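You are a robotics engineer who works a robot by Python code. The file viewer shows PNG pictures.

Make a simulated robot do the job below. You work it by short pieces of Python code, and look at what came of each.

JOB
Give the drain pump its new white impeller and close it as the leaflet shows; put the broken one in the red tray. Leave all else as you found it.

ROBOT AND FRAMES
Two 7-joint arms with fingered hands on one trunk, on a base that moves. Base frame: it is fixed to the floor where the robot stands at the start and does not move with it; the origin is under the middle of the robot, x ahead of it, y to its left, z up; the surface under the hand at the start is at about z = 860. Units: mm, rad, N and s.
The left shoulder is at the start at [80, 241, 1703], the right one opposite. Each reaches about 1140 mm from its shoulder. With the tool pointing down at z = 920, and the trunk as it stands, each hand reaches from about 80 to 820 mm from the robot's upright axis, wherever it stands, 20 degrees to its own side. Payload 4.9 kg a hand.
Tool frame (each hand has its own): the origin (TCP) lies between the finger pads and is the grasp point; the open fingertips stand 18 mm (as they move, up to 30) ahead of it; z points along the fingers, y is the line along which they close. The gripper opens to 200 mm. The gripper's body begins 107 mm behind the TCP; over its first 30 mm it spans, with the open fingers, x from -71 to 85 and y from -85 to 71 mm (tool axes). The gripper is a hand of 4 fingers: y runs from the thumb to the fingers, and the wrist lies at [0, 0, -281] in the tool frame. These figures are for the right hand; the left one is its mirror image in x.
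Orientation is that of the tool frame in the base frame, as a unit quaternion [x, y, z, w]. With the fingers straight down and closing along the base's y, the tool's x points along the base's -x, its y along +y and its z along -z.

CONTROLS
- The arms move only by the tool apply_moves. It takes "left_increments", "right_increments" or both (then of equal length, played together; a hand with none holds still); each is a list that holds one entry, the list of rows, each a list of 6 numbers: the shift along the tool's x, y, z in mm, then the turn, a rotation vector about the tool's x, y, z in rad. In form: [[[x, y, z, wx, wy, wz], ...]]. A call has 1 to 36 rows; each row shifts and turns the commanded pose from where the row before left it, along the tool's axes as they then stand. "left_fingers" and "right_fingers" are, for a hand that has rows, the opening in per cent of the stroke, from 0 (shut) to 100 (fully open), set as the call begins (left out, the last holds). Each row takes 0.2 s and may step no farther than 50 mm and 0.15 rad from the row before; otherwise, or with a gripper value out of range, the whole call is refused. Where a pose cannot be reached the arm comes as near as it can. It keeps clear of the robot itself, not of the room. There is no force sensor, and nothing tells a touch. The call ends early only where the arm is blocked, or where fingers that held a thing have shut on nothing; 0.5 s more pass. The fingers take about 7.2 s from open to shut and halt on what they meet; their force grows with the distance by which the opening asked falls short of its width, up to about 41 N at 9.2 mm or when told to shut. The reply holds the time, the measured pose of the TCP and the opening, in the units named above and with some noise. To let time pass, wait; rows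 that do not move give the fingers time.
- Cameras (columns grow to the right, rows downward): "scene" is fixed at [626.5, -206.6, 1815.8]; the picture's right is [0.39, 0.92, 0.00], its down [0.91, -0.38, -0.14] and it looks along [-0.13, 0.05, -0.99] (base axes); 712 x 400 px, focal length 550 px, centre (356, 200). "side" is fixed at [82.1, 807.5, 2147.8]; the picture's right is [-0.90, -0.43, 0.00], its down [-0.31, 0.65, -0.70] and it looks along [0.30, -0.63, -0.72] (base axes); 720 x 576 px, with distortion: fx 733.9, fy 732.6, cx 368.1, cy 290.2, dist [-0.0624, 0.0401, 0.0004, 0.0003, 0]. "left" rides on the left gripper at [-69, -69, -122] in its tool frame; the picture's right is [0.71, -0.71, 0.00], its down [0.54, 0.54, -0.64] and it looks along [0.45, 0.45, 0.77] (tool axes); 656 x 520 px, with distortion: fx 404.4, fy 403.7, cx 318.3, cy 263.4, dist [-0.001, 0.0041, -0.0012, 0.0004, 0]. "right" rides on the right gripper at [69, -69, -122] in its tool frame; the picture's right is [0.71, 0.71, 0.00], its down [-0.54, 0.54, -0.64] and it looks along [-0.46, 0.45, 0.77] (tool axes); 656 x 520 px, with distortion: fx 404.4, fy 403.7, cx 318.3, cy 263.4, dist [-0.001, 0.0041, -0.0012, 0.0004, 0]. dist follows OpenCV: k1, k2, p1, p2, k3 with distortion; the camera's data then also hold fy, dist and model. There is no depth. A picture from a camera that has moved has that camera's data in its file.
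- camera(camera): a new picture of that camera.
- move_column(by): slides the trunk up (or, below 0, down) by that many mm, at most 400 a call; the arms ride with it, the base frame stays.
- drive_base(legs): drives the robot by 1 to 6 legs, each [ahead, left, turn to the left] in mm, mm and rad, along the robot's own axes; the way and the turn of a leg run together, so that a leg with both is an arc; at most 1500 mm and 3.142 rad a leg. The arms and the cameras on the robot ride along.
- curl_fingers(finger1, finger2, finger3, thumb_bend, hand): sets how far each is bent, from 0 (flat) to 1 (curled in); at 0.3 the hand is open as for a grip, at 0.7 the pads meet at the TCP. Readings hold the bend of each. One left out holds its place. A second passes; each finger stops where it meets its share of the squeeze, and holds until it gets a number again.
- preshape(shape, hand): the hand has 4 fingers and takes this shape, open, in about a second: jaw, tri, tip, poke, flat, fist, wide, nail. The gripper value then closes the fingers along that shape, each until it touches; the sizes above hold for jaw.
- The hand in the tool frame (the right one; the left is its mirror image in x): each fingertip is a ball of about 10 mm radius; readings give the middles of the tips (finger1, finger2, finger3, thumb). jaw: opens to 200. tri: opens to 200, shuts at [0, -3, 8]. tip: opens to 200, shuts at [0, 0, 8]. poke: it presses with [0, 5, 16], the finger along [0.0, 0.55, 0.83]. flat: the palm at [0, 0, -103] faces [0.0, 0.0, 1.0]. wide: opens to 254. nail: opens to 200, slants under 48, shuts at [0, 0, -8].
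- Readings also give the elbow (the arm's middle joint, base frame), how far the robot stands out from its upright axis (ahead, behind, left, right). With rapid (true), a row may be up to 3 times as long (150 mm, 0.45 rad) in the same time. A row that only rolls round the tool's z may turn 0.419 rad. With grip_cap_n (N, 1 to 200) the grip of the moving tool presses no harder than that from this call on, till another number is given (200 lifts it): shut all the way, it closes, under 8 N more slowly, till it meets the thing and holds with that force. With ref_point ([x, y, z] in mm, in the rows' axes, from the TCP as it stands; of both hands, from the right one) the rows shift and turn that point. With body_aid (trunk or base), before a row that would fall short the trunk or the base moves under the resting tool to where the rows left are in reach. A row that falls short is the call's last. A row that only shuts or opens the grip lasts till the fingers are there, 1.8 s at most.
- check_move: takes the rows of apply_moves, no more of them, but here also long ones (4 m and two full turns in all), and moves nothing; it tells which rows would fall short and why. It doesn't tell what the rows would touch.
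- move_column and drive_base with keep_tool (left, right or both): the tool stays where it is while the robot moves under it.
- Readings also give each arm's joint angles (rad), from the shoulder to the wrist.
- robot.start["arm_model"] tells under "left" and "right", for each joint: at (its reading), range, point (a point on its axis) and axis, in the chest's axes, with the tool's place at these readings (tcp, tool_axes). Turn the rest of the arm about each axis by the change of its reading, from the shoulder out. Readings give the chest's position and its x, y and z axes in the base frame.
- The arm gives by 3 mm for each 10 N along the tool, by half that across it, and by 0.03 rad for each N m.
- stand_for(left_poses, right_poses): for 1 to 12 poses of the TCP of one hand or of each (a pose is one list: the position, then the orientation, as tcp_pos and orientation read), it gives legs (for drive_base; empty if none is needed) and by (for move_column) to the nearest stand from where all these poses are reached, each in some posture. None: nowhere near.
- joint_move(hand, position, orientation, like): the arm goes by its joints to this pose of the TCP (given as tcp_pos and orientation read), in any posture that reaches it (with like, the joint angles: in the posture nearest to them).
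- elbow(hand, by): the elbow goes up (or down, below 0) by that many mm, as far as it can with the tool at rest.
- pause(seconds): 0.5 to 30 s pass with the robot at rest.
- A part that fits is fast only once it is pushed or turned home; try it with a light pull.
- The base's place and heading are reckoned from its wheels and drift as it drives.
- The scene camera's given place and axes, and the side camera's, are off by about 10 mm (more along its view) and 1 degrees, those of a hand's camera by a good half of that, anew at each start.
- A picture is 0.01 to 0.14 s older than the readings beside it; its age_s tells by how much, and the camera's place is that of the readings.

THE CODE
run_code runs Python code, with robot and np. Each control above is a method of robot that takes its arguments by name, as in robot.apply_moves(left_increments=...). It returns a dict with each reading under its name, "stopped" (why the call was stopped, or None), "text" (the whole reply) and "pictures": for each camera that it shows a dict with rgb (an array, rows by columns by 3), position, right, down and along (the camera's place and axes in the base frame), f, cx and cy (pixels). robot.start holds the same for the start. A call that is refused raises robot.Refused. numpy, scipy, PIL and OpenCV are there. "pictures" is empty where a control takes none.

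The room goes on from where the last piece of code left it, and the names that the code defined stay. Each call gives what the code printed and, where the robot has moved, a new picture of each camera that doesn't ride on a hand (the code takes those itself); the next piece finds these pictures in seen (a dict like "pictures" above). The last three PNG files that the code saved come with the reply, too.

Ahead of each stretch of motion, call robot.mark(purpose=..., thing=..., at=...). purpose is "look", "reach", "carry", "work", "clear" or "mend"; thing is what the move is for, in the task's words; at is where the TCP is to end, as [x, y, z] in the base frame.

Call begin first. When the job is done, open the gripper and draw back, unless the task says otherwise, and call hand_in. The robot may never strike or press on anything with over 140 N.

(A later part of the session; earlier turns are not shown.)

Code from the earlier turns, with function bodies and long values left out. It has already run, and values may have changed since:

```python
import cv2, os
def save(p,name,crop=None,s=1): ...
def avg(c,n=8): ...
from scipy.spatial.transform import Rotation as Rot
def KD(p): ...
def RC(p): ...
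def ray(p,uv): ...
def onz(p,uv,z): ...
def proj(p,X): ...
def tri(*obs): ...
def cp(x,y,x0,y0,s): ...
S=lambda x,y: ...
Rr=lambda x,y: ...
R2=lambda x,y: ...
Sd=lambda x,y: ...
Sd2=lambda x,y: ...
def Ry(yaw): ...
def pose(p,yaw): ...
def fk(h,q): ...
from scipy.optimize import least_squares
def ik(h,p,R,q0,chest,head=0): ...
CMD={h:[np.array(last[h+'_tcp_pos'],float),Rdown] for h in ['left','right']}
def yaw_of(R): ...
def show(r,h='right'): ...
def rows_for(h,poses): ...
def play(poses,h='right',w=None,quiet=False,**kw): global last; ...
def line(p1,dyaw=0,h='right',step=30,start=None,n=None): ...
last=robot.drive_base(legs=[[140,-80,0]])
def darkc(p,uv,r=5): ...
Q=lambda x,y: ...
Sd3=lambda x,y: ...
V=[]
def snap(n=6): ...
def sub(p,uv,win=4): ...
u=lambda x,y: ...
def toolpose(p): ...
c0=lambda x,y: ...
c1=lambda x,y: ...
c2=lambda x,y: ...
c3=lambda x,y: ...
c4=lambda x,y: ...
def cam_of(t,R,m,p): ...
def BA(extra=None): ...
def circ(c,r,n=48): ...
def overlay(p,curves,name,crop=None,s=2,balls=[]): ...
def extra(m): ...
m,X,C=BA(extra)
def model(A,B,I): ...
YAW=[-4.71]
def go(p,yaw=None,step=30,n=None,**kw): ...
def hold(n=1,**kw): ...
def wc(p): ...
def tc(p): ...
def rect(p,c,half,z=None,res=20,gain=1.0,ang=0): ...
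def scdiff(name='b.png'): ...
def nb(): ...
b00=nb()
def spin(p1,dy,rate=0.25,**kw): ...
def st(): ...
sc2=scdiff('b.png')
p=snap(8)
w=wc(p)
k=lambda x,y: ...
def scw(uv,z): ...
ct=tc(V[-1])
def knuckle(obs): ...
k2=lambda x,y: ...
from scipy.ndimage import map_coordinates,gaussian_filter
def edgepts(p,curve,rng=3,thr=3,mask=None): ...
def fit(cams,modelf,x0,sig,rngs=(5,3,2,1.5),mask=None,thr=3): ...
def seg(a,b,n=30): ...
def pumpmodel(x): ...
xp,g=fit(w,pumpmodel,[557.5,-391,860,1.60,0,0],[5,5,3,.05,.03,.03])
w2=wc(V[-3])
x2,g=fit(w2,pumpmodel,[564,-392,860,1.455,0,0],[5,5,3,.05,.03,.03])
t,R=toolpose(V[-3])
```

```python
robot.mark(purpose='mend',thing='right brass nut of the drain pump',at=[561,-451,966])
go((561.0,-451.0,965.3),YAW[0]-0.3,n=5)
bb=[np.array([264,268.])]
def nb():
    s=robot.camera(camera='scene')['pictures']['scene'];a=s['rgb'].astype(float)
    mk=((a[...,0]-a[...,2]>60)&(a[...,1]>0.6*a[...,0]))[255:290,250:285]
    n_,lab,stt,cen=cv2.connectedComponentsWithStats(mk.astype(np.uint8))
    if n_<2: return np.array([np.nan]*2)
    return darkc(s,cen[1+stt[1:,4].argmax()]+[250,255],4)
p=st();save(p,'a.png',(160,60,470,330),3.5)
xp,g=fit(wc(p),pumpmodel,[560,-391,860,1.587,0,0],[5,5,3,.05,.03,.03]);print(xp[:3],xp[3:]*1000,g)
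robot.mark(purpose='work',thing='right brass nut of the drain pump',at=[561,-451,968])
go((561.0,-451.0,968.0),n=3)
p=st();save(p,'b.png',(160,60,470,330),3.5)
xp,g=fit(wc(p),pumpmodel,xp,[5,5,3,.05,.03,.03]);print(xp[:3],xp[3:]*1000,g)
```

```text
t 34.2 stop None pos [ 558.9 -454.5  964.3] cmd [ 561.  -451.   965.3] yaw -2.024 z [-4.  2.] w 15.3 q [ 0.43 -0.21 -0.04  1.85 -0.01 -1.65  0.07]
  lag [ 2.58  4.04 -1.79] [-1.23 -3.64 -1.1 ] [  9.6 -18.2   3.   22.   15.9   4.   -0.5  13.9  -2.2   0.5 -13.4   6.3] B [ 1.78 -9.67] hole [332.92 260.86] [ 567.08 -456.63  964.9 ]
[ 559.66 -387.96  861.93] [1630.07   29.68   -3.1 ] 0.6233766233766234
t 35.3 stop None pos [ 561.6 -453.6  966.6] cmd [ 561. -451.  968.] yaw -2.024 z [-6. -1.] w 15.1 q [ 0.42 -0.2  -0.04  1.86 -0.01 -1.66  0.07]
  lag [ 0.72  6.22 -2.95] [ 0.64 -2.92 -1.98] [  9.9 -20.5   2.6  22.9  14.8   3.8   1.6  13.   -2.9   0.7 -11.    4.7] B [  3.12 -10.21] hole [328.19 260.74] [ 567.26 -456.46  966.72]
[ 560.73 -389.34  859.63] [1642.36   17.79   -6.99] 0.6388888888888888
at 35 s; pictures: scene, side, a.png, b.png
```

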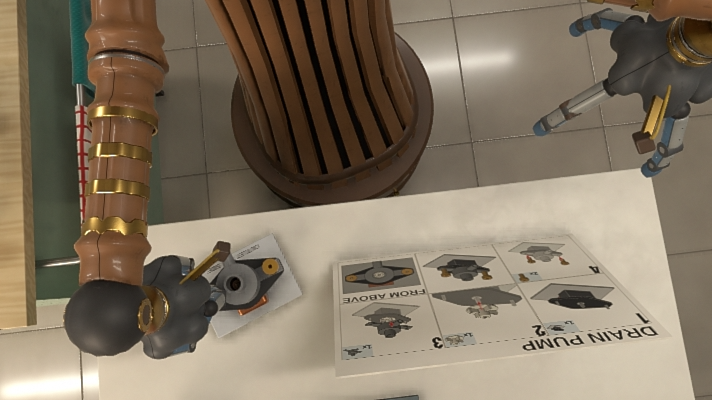

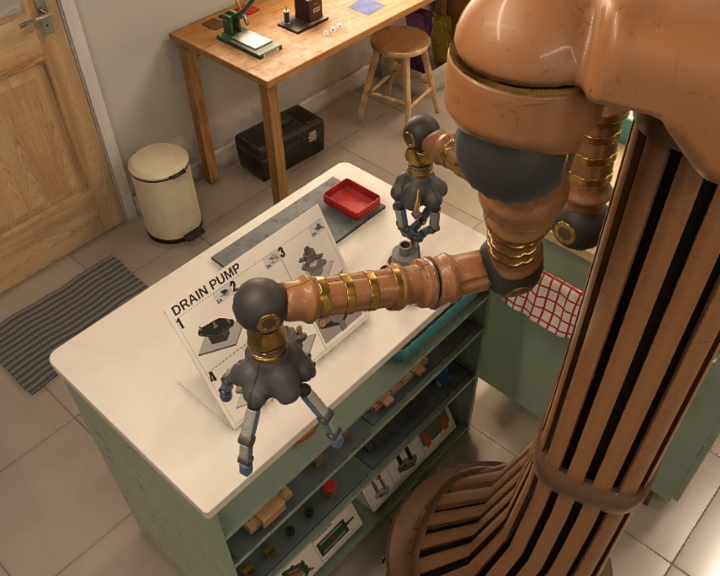

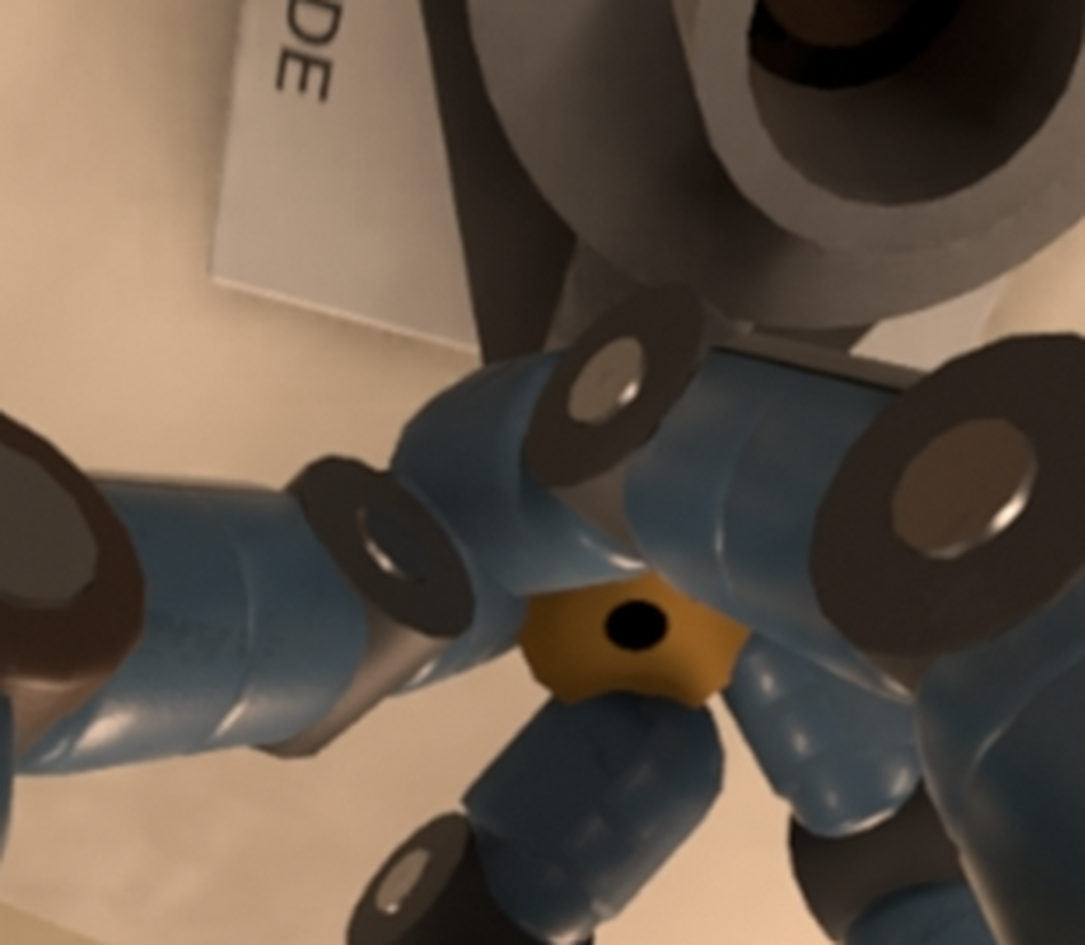

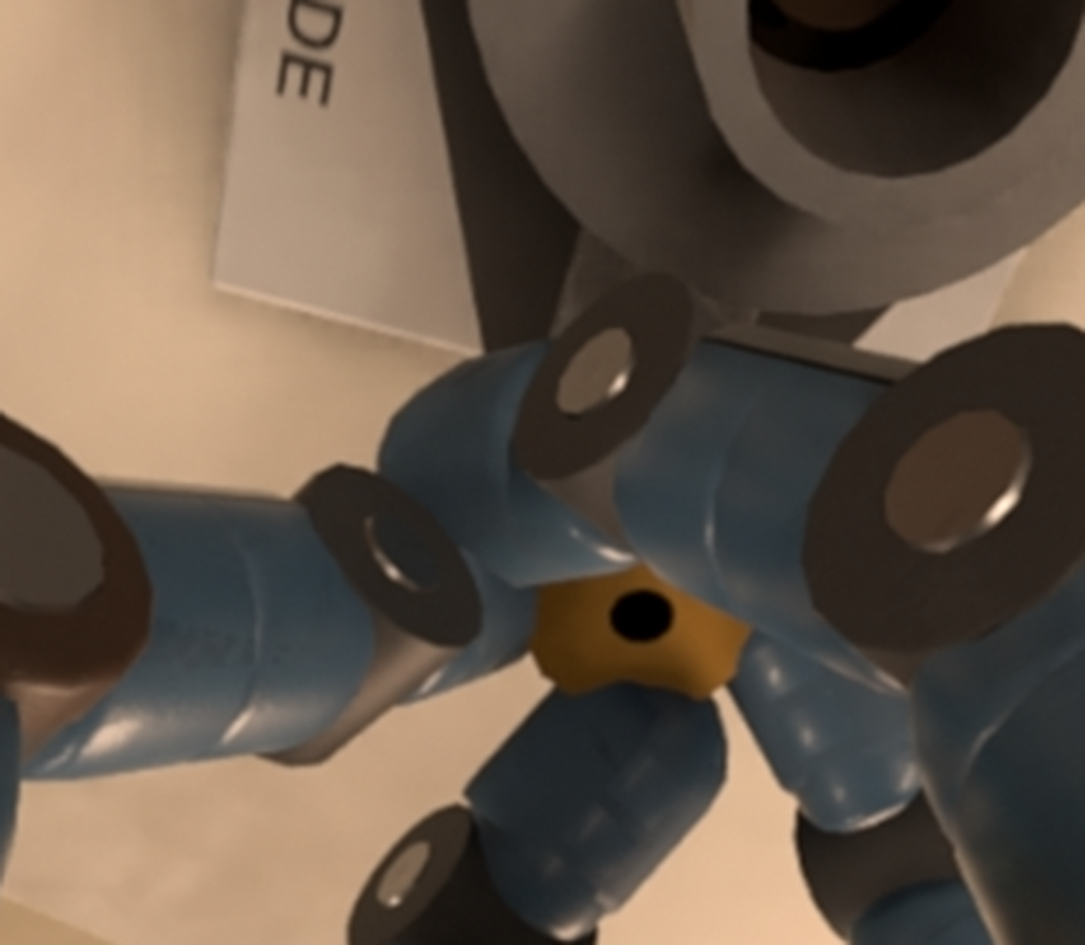

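```python
robot.mark(purpose='mend',thing='right brass nut of the drain pump',at=[564,-449.5,968])
go((564,-449.5,968),YAW[0]-0.2,w=36,n=6)
p=snap();print(p['tips']);save(p,'a.png',None,2)
xp,g=fit(wc(p),pumpmodel,[560.7,-389.3,860,1.64,0,0],[5,5,3,.05,.03,.03]);print(xp[:3],xp[3:]*1000,g)
h=darkc(p,(316,245),14);print(h,onz(wc(p),h,965),scw(nb(),964.5))
def kn3(obs):
    def pts(x):
        r,z,w=x;return [(r-0.8,-w,z),(w,r+0.6,z),(-r-0.8,-w,z)]
    s=least_squares(lambda x:(proj(ct,pts(x))-np.array(obs)).ravel(),[30,-15,10]);return s.x,s.fun
a=kn3([k(770,440),k(858,866),k(232,870)]);print(a)
def onplane(p,uv,n,d):
    o,r=ray(p,uv);n=np.array(n,float);return o+r*(d-o@n)/(r@n)
print('thumb',onplane(ct,k(368,510),(1,0,0),a[0][2]))
a=kn3([k2(947,442),k2(902,828),k2(335,825)]);print(a);print('thumb',onplane(ct,k2(302,402),(1,0,0),11))
```

```text
t 37.0 stop None pos [ 558.3 -448.7  974.3] cmd [ 564.  -449.5  968. ] yaw -2.213 z [-2. 13.] w 36.5 q [ 0.45 -0.21 -0.06  1.87  0.   -1.67  0.25]
[[ 21.3  -5.8   4. ]
 [  0.1  28.4   7.4]
 [-28.5  -0.6   8.1]
 [  0.3 -27.5   8.1]]
[ 561.41 -387.8   858.57] [1626.55   12.24   -7.15] 0.6037735849056604
[303.16 254.92] [ 554.63 -459.01  965.  ] [ 556.72 -314.93  964.25]
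(array([ 37.32, -10.23,  10.15]), array([-0.2 , -0.25,  0.17,  1.65,  0.46, -1.33]))
thumb [ 10.15 -31.49 -16.64]
(array([ 55.98, -46.82,   9.4 ]), array([-2.17, -3.23,  3.55,  3.4 ,  7.04,  1.9 ]))
thumb [ 11.   -58.28 -47.16]
at 37 s; pictures: scene, side, a.png
```

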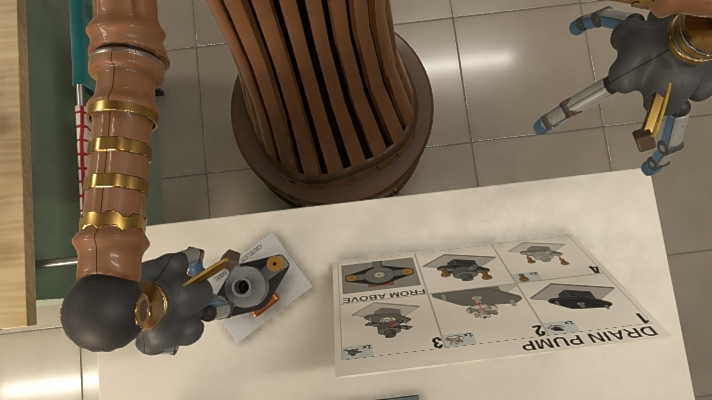

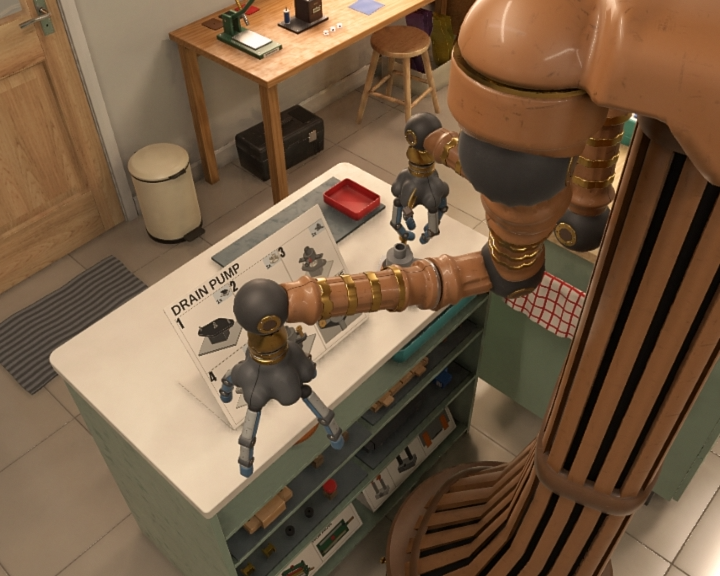

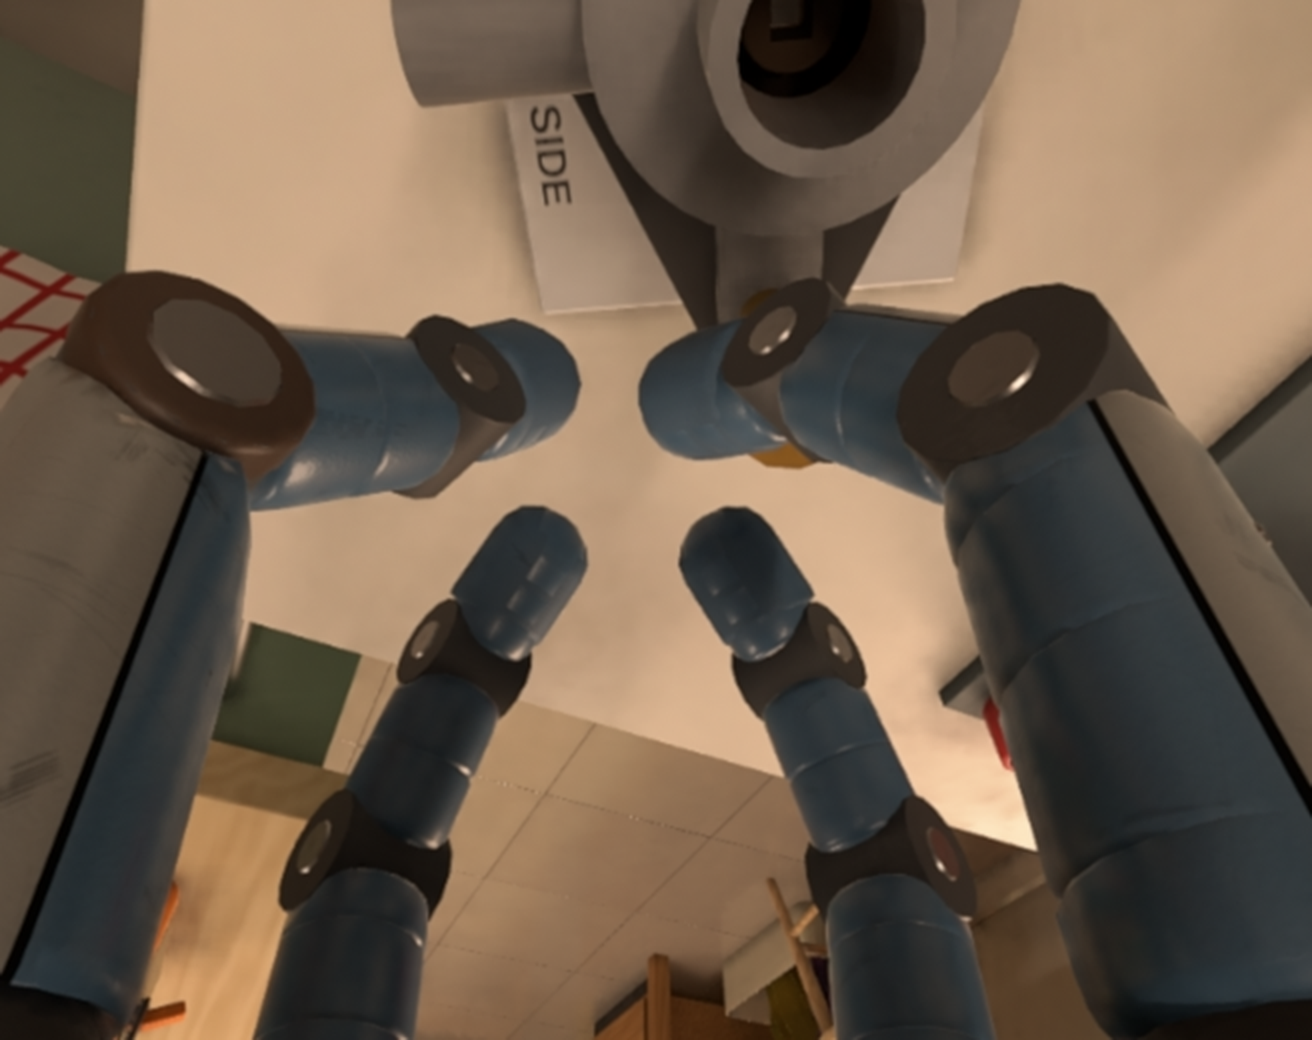

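```python
robot.mark(purpose='mend',thing='drain pump',at=[562,-449,1005])
go((560,-449,982),n=3)
go((562,-449,1005),n=2)
p=snap();print(p['tips']);save(p,'a.png',None,2)
sc=scdiff('b.png')
print(scw(nb(),964.5))
```

```text
t 38.1 stop None pos [ 562.2 -447.5  982.4] cmd [ 560. -449.  982.] yaw -2.214 z [3. 8.] w 37.4 q [ 0.44 -0.21 -0.07  1.9  -0.01 -1.69  0.26]
t 39.0 stop None pos [ 561.5 -449.2 1005.9] cmd [ 562. -449. 1005.] yaw -2.226 z [-4.  3.] w 36.3 q [ 0.44 -0.2  -0.06  1.95 -0.01 -1.75  0.27]
[[ 26.7  -0.1   8.3]
 [  0.1  28.4   7.4]
 [-28.5  -0.6   8.1]
 [  0.  -26.9   8.4]]
[ 559.01 -321.67  964.25]
at 39 s; pictures: scene, side, a.png, b.png
```

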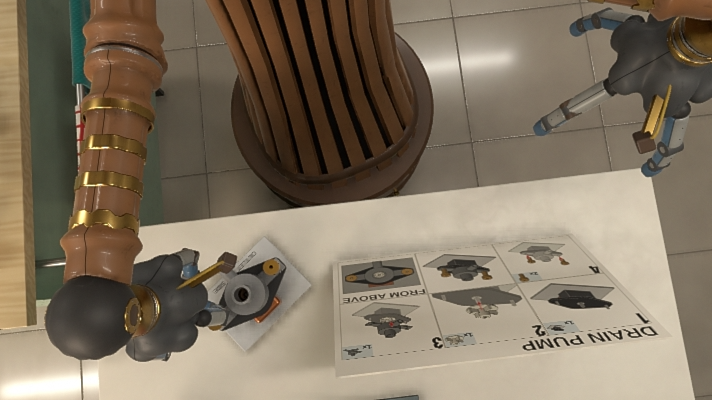

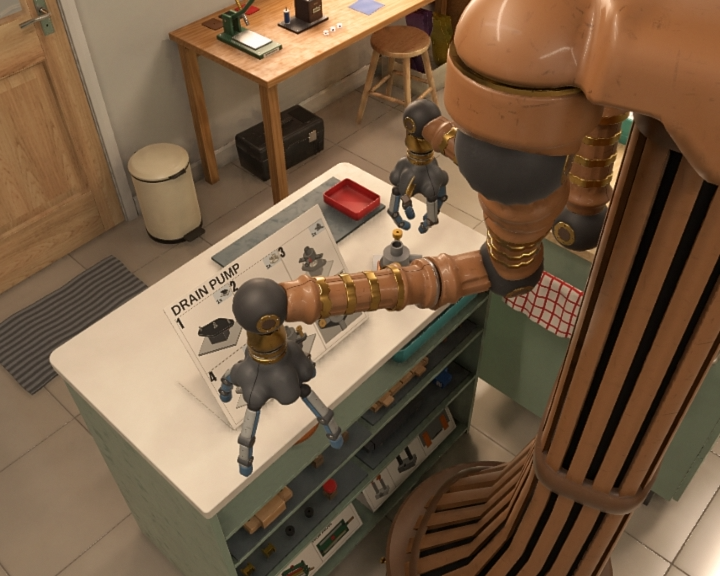

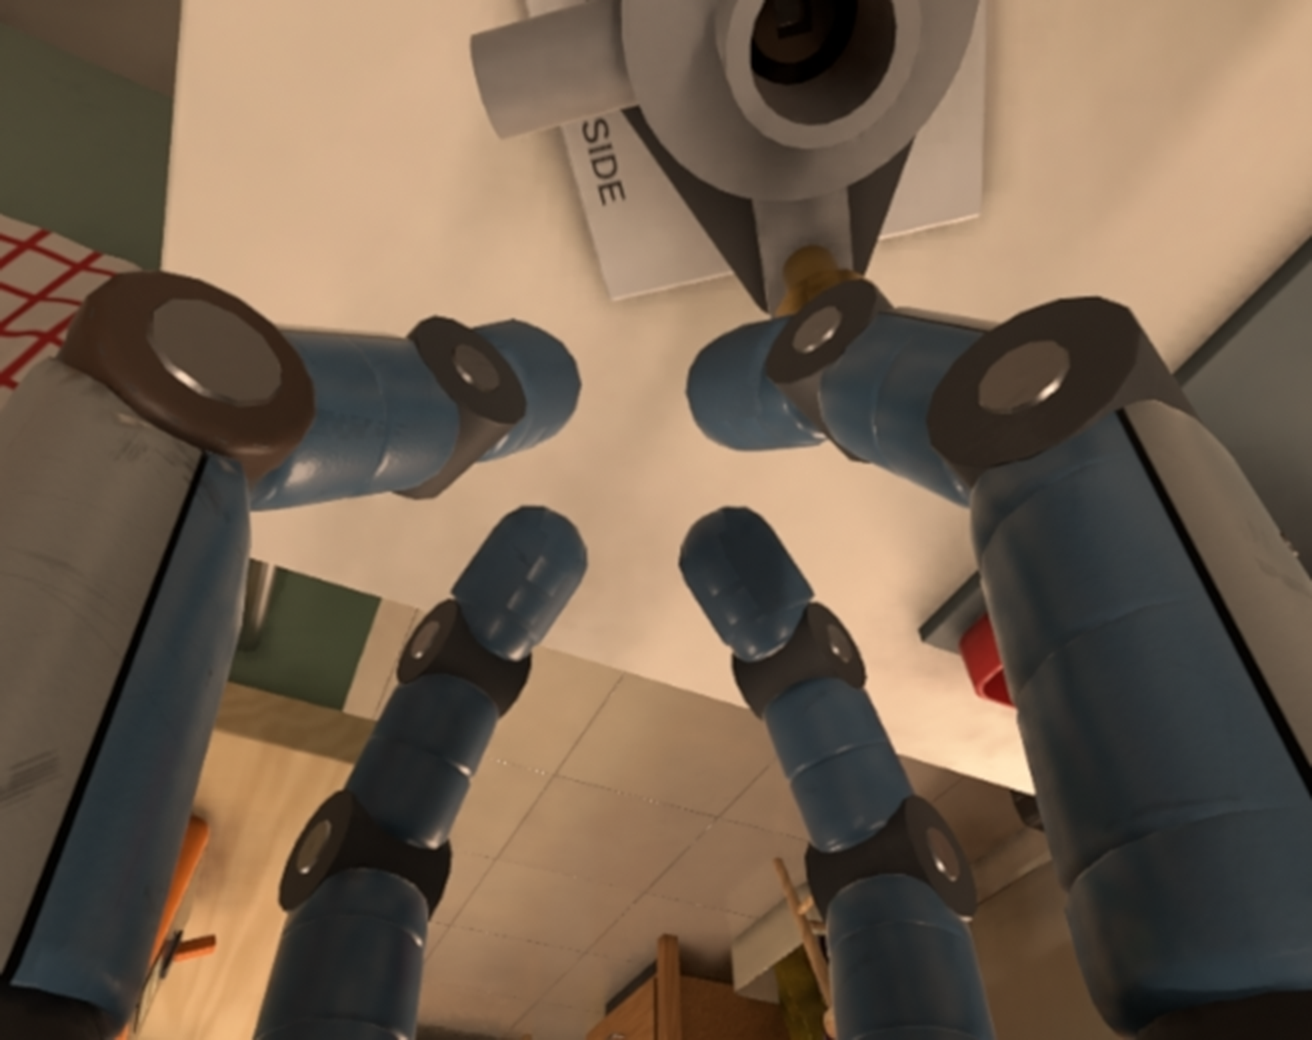

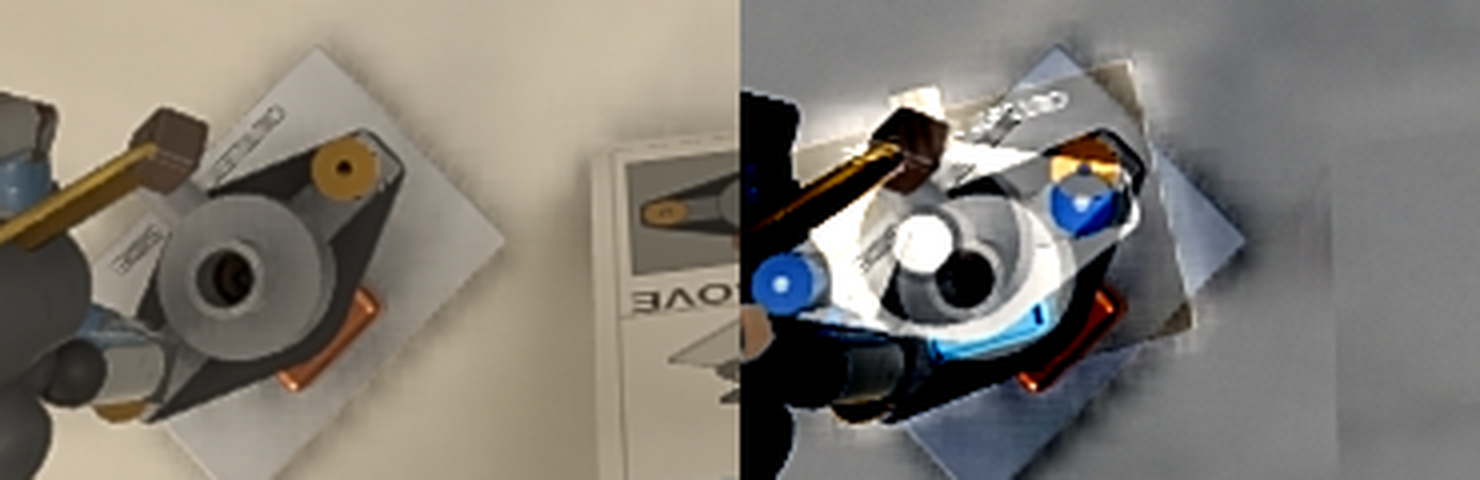

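```python
DIM=np.array([118,11,15,93,31.5,80,60,6.5,62,72,11.])
def pumpmodel(x,D=None):
    D=DIM if D is None else D
    hi,ri,ro,hd,rd,a,b,hp,he,le,we=D
    R=Rot.from_rotvec([x[4],x[5],0])*Rot.from_euler('z',x[3])
    L=[circ((0,0,hi),ri),circ((0,0,hi),ro),circ((0,0,hd),rd,90)]
    L+=[seg((-a,b,hp),(a,b,hp),40),seg((-a,-b,hp),(a,-b,hp),40),seg((-a,-b,hp),(-a,b,hp),30),seg((a,-b,hp),(a,b,hp),30)]
    for s in (-1,1): L+=[seg((s*32,we,he),(s*le,we,he),16),seg((s*32,-we,he),(s*le,-we,he),16),seg((s*le,-we,he),(s*le,we,he),10)]
    return [R.apply(c)+x[:3] for c in L]
xx,g=fit(list(C.values()),lambda x:pumpmodel([x[0],x[1],860,x[2],0,0],x[3:]),np.r_[563,-386.5,1.4306,DIM],np.r_[2,2,.02,np.ones(11)*2],rngs=(2.5,1.5))
print(xx,xx[2],g);DIM=xx[3:];HOME=xx[:3].copy()
p=V[-1];w=wc(p)
a=onz(w,k2(613,299),866.5);b=onz(w,k2(979,215),866.5);print(a,b,np.linalg.norm(a-b));th=np.arctan2(*(b-a)[[1,0]])+np.pi/2;c=(a+b)/2+80*np.array([np.cos(th),np.sin(th),0])
xp,g=fit(w,pumpmodel,[c[0],c[1],860,th,0,0],[5,5,1,.05,.004,.004]);print(xp[:3],xp[3:]*1000,g)
overlay(w,pumpmodel(xp),'a.png',(200,0,540,240),4)
overlay(C[3],pumpmodel([*HOME[:2],860,HOME[2],0,0]),'b.png',(100,0,400,300),4)
a=kn3([k2(817,329),k2(838,637),k2(426,637)]);print(a);print('thumb',onplane(ct,k2(476,366),(1,0,0),10.2))
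```

```text
[ 563.04 -386.63    1.43  118.79   11.04   14.8    92.89   31.78   79.73   59.73    6.5    62.82   72.4    11.58] 1.4327357378706742 0.7028003613369467
[ 556.48 -472.04  866.5 ] [ 665.92 -428.46  866.5 ] 117.8035608880843
[ 581.5  -377.09  859.99] [1953.99    0.64   -3.1 ] 0.6666666666666666
(array([47.26, -8.94,  9.41]), array([-0.74, -0.93, -0.57,  1.71,  0.48, -0.45]))
thumb [ 10.2  -41.58 -16.43]
at 39 s; pictures: a.png, b.png
```

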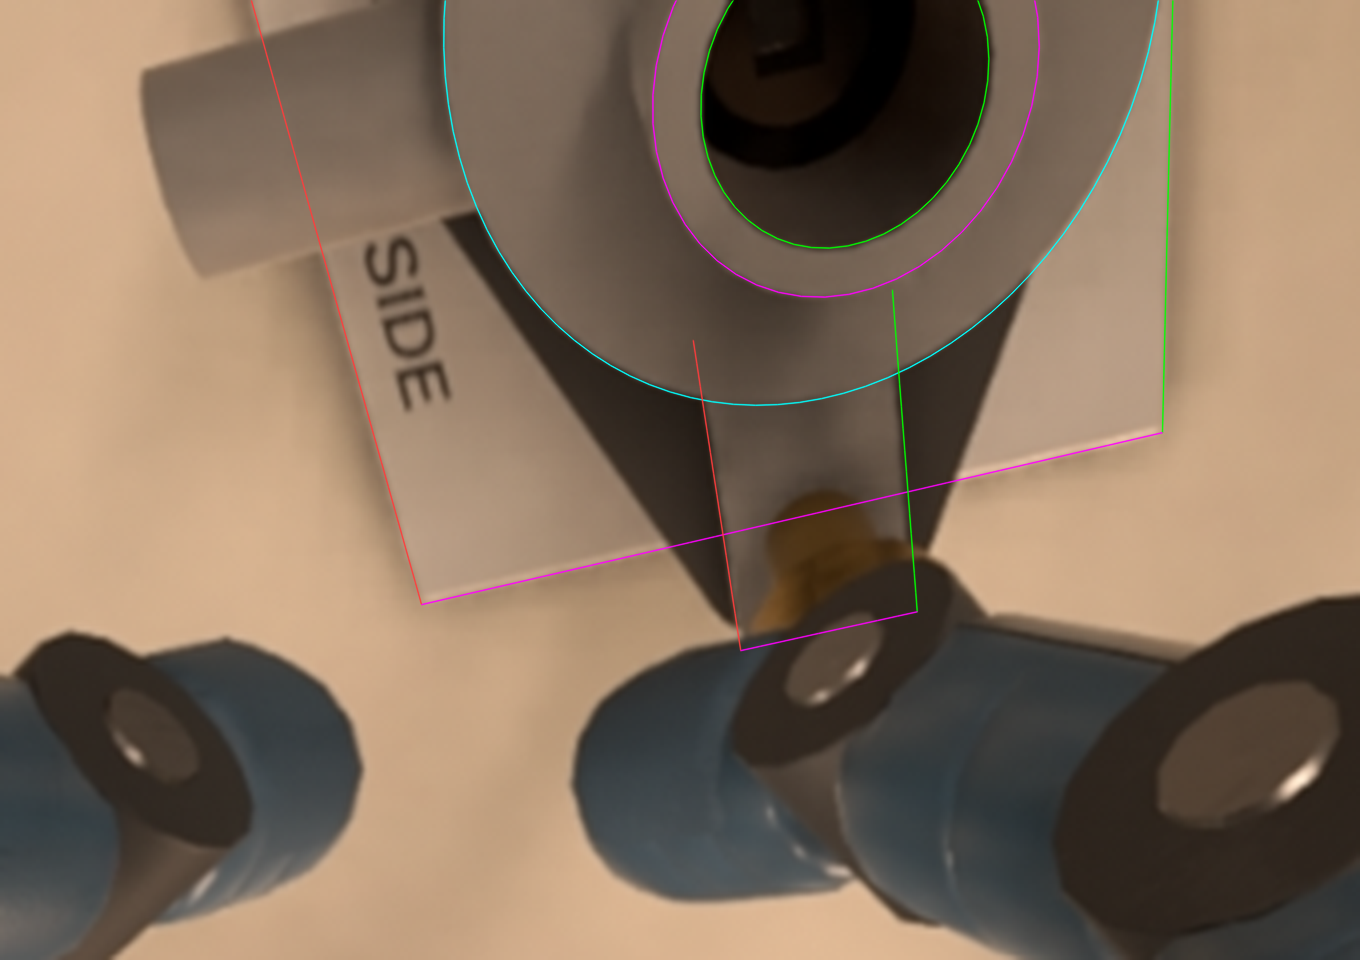

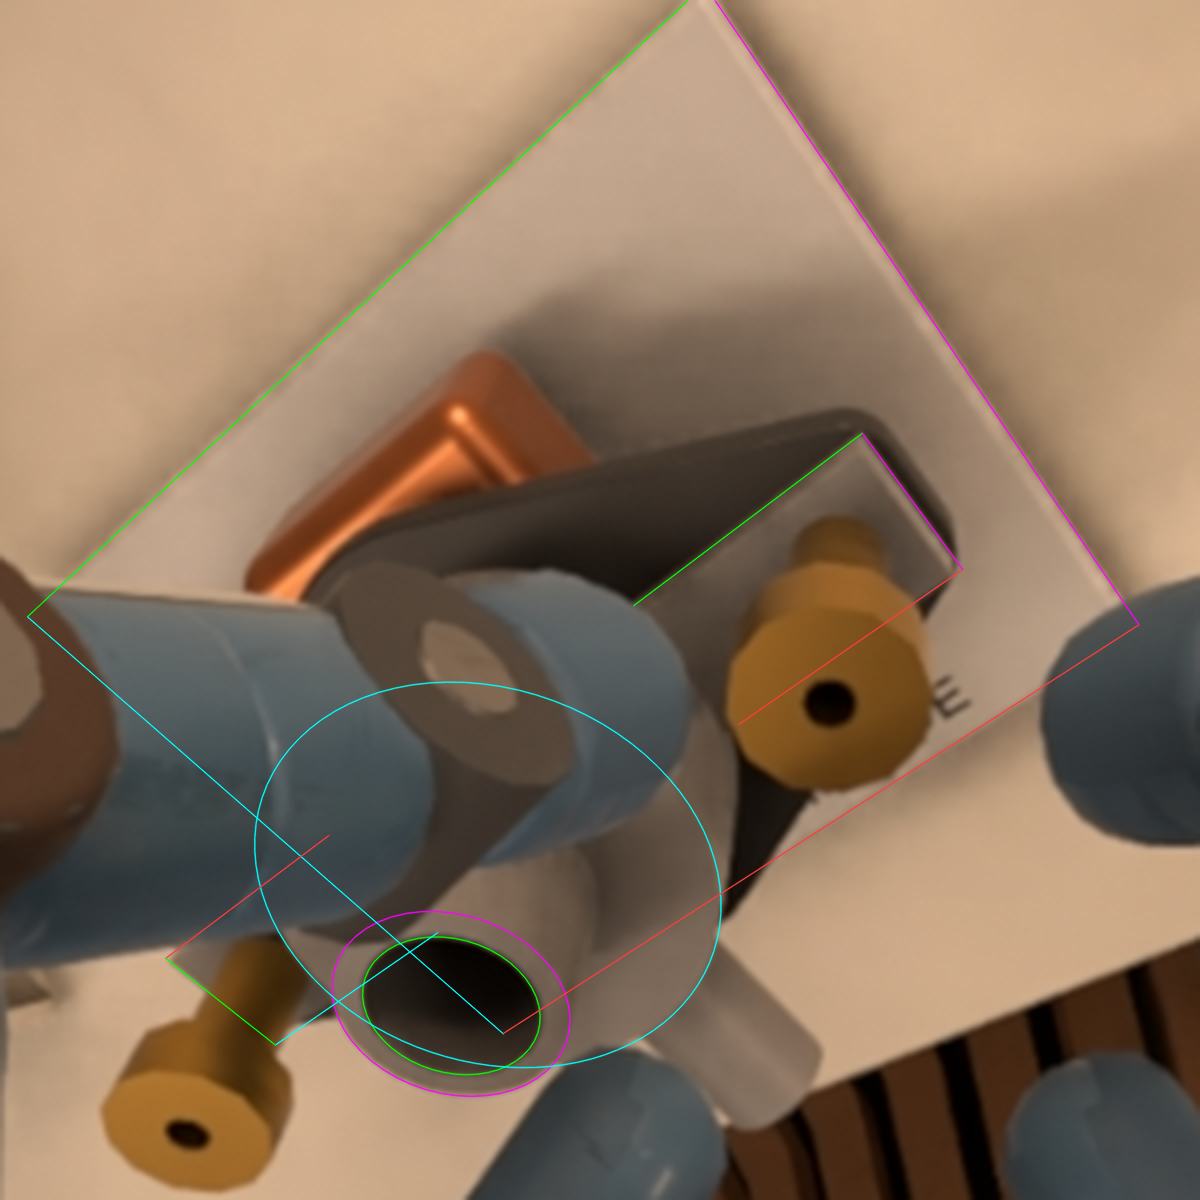

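```python
robot.mark(purpose='mend',thing='drain pump',at=[581.5,-377,950])
print(YAW)
go((581.5,-377.1,1003),xp[3]-1.25*np.pi,w=82,n=8)
p=snap();w=wc(p)
SIG=[5,5,1,.05,.004,.004]
xp,g=fit(w,pumpmodel,[*xp[:2],860,xp[3],0,0],SIG);print(xp[:3],xp[3:]*1000,g)
def pp(x,q): return (Rot.from_rotvec([x[4],x[5],0])*Rot.from_euler('z',x[3])).apply(q)+x[:3]
def nutheight(w,x,s):
    h=darkc(w,proj(w,pp(x,(s*59.7,0,106)))[0],10);o,d=ray(w,h);a=pp(x,(s*59.7,0,0));z=pp(x,(s*59.7,0,1))-a
    sol,res,_,_=np.linalg.lstsq(np.c_[z,-d],o-a,rcond=None);return sol[0],np.sqrt(res)
print('A',nutheight(w,xp,-1))
for kk in ('p0',0,2,3):
    x_,g=fit(C[kk],pumpmodel,[*HOME[:2],860,HOME[2],0,0],SIG,rngs=(2,1.5));print(kk,nutheight(C[kk],x_,-1))
overlay(w,pumpmodel(xp),'a.png',None,2)
```

```text
[np.float64(-2.2222114310805794)]
t 41.0 stop None pos [ 581.6 -376.8 1005. ] cmd [ 581.5 -377.1 1003. ] yaw -1.975 z [-1.  2.] w 82.3 q [ 0.34 -0.21 -0.15  1.95 -0.03 -1.74  0.2 ]
[ 581.58 -375.8   860.13] [1953.56    3.34   -0.53] 0.8063380281690141
A (np.float64(104.8805391197193), array([0.17]))
p0 (np.float64(105.57264634806093), array([0.37]))
0 (np.float64(104.86541958983081), array([0.12]))
2 (np.float64(104.39598849347763), array([0.23]))
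3 (np.float64(105.48357916090531), array([0.03]))
at 41 s; pictures: scene, side, a.png
```

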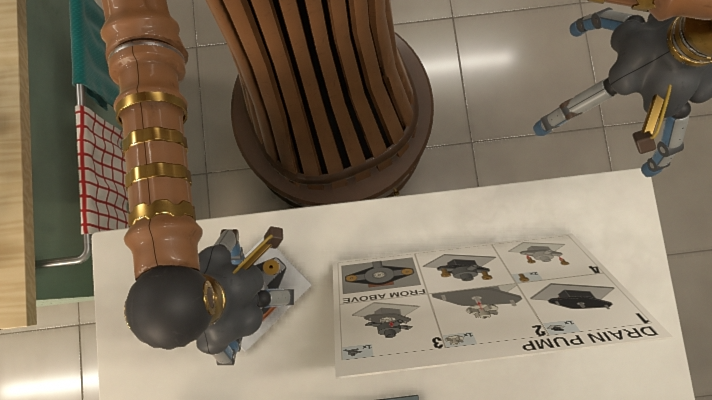

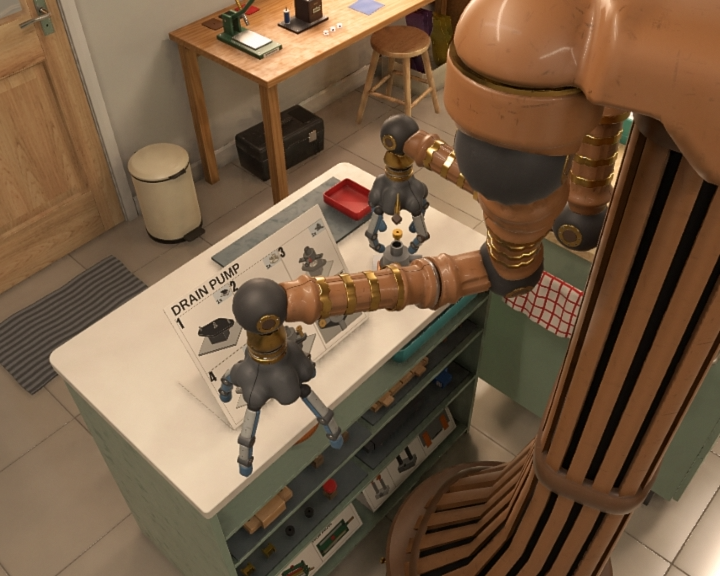

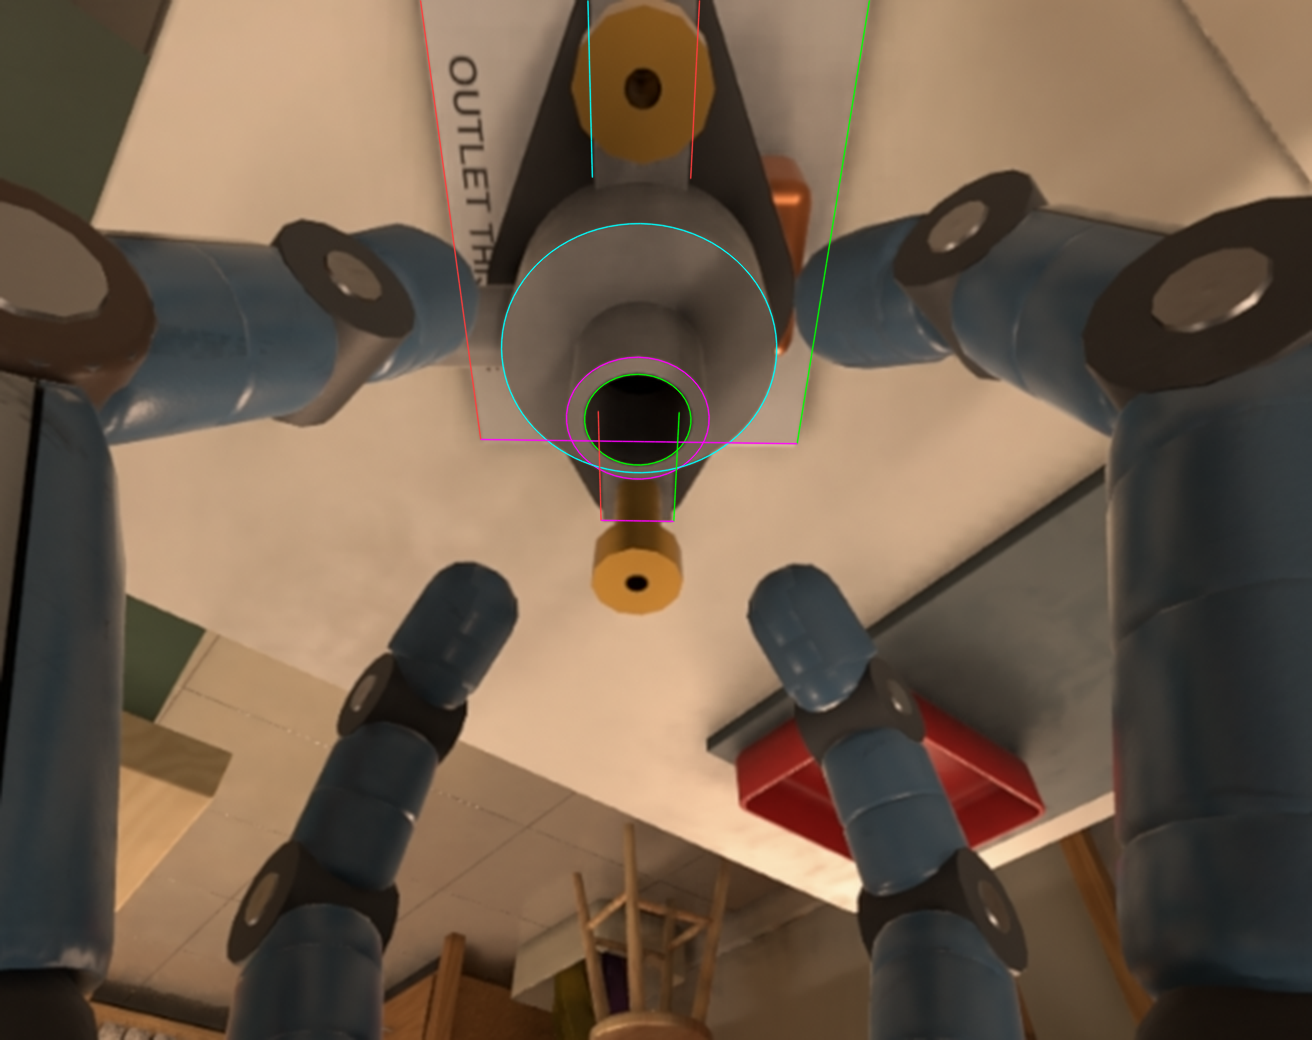

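```python
go((581.5,-376.3,951),step=12)
hold(w=0,grip_cap_n=25)
p=snap(2);print(p['tips'].ravel())
robot.mark(purpose='mend',thing='drain pump',at=[563,-386.6,951])
go((581.5,-376.3,956),n=3)
p=snap(2);print(p['tips'].ravel())
x_,g=fit(wc(p),pumpmodel,xp+[0,0,2,0,0,0],[5,5,3,.05,.03,.03]);print(x_[:3],x_[3:]*1000,g)
if abs(p['tips'][0][1])<3:
    go((563,-386.6,956),YAW[0]-(xp[3]-HOME[2]),n=10)
    p=snap(2);print(p['tips'].ravel())
    x_,g=fit(wc(p),pumpmodel,[563,-386.6,862,HOME[2],0,0],[5,5,3,.05,.03,.03],rngs=(10,6,3,2));print(x_[:3],x_[3:]*1000,g)
overlay(wc(p),pumpmodel(x_),'a.png',None,1.6);scdiff();
```

```text
t 42.4 stop None pos [ 581.9 -378.3  951.7] cmd [ 581.5 -376.3  951. ] yaw -1.972 z [-2.  3.] w 82.3 q [ 0.34 -0.21 -0.14  1.82 -0.03 -1.62  0.2 ]
t 45.1 stop None pos [ 581.8 -377.2  950.3] cmd [ 581.5 -376.3  951. ] yaw -1.972 z [-3.  5.] w 58.3 q [ 0.34 -0.21 -0.14  1.82 -0.03 -1.62  0.2 ]
[ 39.    0.1   8.1  -0.5  36.3   8.1 -36.2   0.3   7.2  -0.4 -37.6   6.8]
t 46.0 stop None pos [ 580.7 -376.7  952.4] cmd [ 581.5 -376.3  956. ] yaw -1.972 z [-7.  3.] w 58.6 q [ 0.34 -0.21 -0.15  1.83 -0.03 -1.62  0.21]
[ 39.    0.1   8.1  -0.5  36.3   8.1 -36.2   0.3   7.2  -0.4 -37.6   6.8]
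[ 582.06 -377.    859.77] [1941.73   -4.51   -0.18] 0.7642276422764228
t 48.4 stop None pos [ 563.5 -388.6  952.7] cmd [ 563.  -386.6  956. ] yaw -2.496 z [-4.  5.] w 58.6 q [ 0.42 -0.25 -0.17  1.85 -0.04 -1.61  0.67]
[ 39.    0.1   8.1  -0.5  36.3   8.1 -36.2   0.3   7.2  -0.4 -37.6   6.8]
[ 565.73 -388.62  860.02] [1428.27   -4.84    0.17] 0.7470355731225297
at 48 s; pictures: scene, side, a.png, b.png
```

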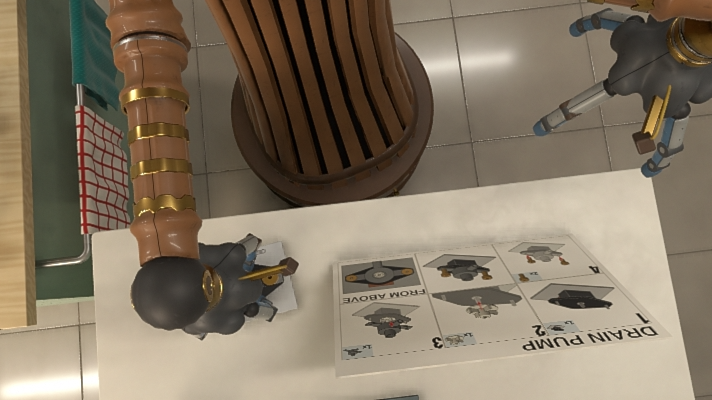

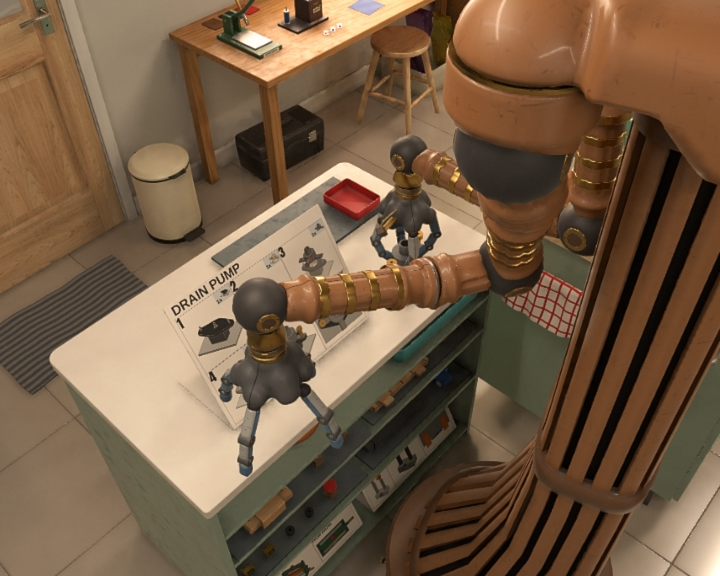

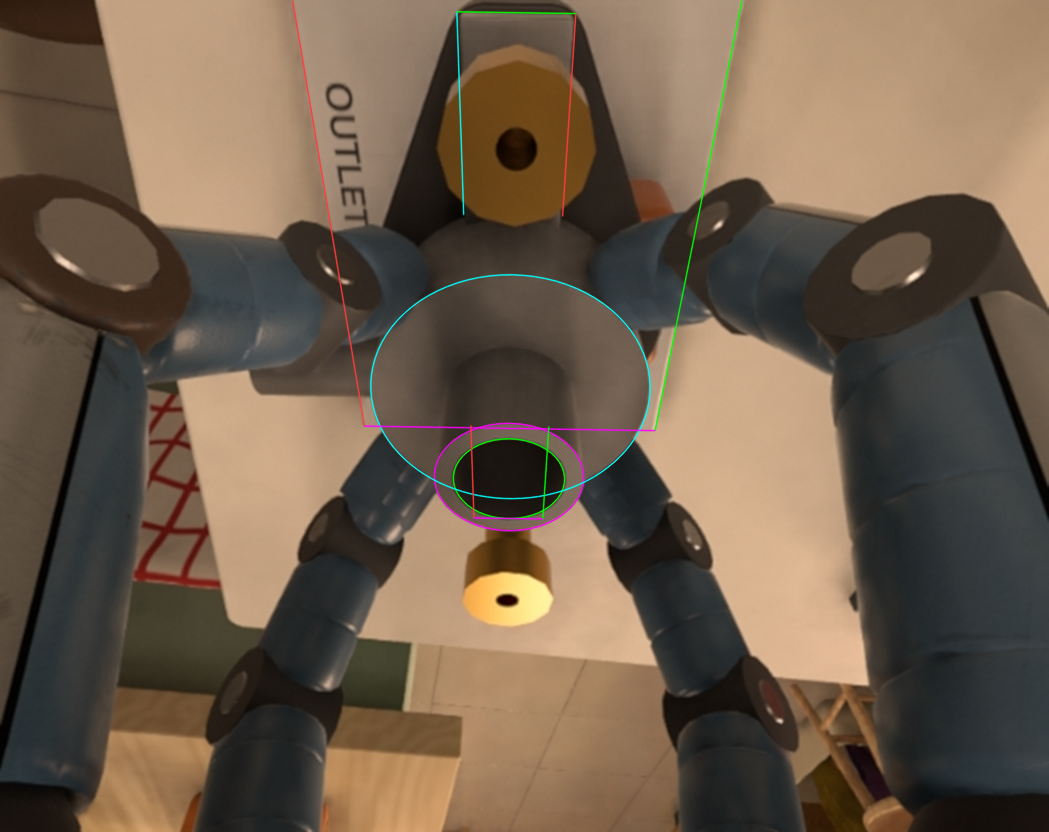

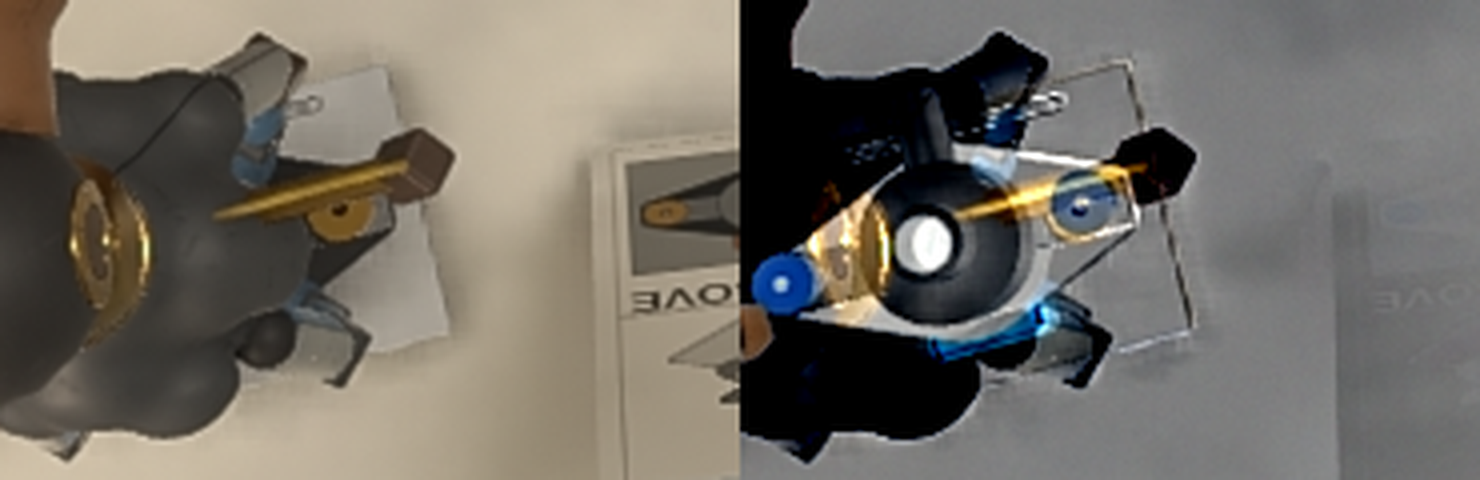

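```python
robot.mark(purpose='clear',thing='drain pump',at=[564,-388,1003])
go((564.3,-387.5,951.5),n=3)
hold(w=74)
def path(wps,step=25,rate=0.145):
    # wps: list of (pos,yaw[,step])
    ps=[];s=tuple(CMD['right']);y=YAW[0]
    for wp in wps:
        y1=y if wp[1] is None else wp[1];stp=wp[2] if len(wp)>2 else step
        n=max(1,int(np.ceil(np.linalg.norm(np.array(wp[0])-s[0])/stp)),int(np.ceil(abs(y1-y)/rate)))
        ps+=line(wp[0],y1-y,start=s,n=n);s=ps[-1];y=y1
    return ps,y
def run(wps,step=25,rate=0.3,**kw):
    ps,y=path(wps,step,rate);r=play(ps,**kw);YAW[0]=y;return r
go((564.3,-388,1003),step=18)
xp=np.array([565.5,-388.4,860,1.428,0,0])
p=snap(3);xp,g=fit(wc(p),pumpmodel,xp,SIG);print(xp[:3],xp[3:]*1000,g,nutheight(wc(p),xp,-1))
A=pp(xp,(-59.7,0,105));yc=xp[3]+np.pi/2-2*np.pi
robot.mark(purpose='reach',thing='right brass nut of the drain pump',at=[A[0],A[1],967])
run([((A[0],A[1]+5,1000),yc-0.8),((A[0],A[1],985),yc-np.pi/3)],w=32)
p=snap();w=wc(p);xp,g=fit(w,pumpmodel,[*xp[:2],860,xp[3],0,0],SIG);print(xp[:3],xp[3:]*1000,g,nutheight(w,xp,-1))
print(pp(xp,(-59.7,0,105)),toolpose(p)[0]);overlay(w,pumpmodel(xp),'a.png',None,1.6)
```

```text
t 49.2 stop None pos [ 562.7 -388.7  951.3] cmd [ 564.3 -387.5  951.5] yaw -2.494 z [-4.  5.] w 58.4 q [ 0.42 -0.24 -0.17  1.85 -0.04 -1.61  0.67]
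t 50.9 stop None pos [ 564.  -387.9  951.8] cmd [ 564.3 -387.5  951.5] yaw -2.494 z [-1.  4.] w 74.4 q [ 0.42 -0.24 -0.17  1.85 -0.04 -1.61  0.67]
t 52.0 stop None pos [ 563.3 -388.1 1003.5] cmd [ 564.3 -388.  1003. ] yaw -2.494 z [2. 1.] w 74.4 q [ 0.41 -0.24 -0.17  1.98 -0.04 -1.73  0.67]
[ 564.73 -387.44  859.73] [1430.03    1.66   -5.41] 0.7795275590551181 (np.float64(104.71428341060302), array([0.07]))
Traceback (most recent call last):
  File "code27", line 20, in <module>
    run([((A[0],A[1]+5,1000),yc-0.8),((A[0],A[1],985),yc-np.pi/3)],w=32)
    ~~~^^^^^^^^^^^^^^^^^^^^^^^^^^^^^^^^^^^^^^^^^^^^^^^^^^^^^^^^^^^^^^^^^
  File "code27", line 14, in run
    ps,y=path(wps,step,rate);r=play(ps,**kw);YAW[0]=y;return r
                               ~~~~^^^^^^^^^
  File "code6", line 19, in play
    last=robot.apply_moves(**a,**kw);CMD[h]=[np.array(ch[-1][0],float),ch[-1][1]]
Refused: row 1 steps farther than a row can; nothing moved
at 52 s; pictures: scene, side
```

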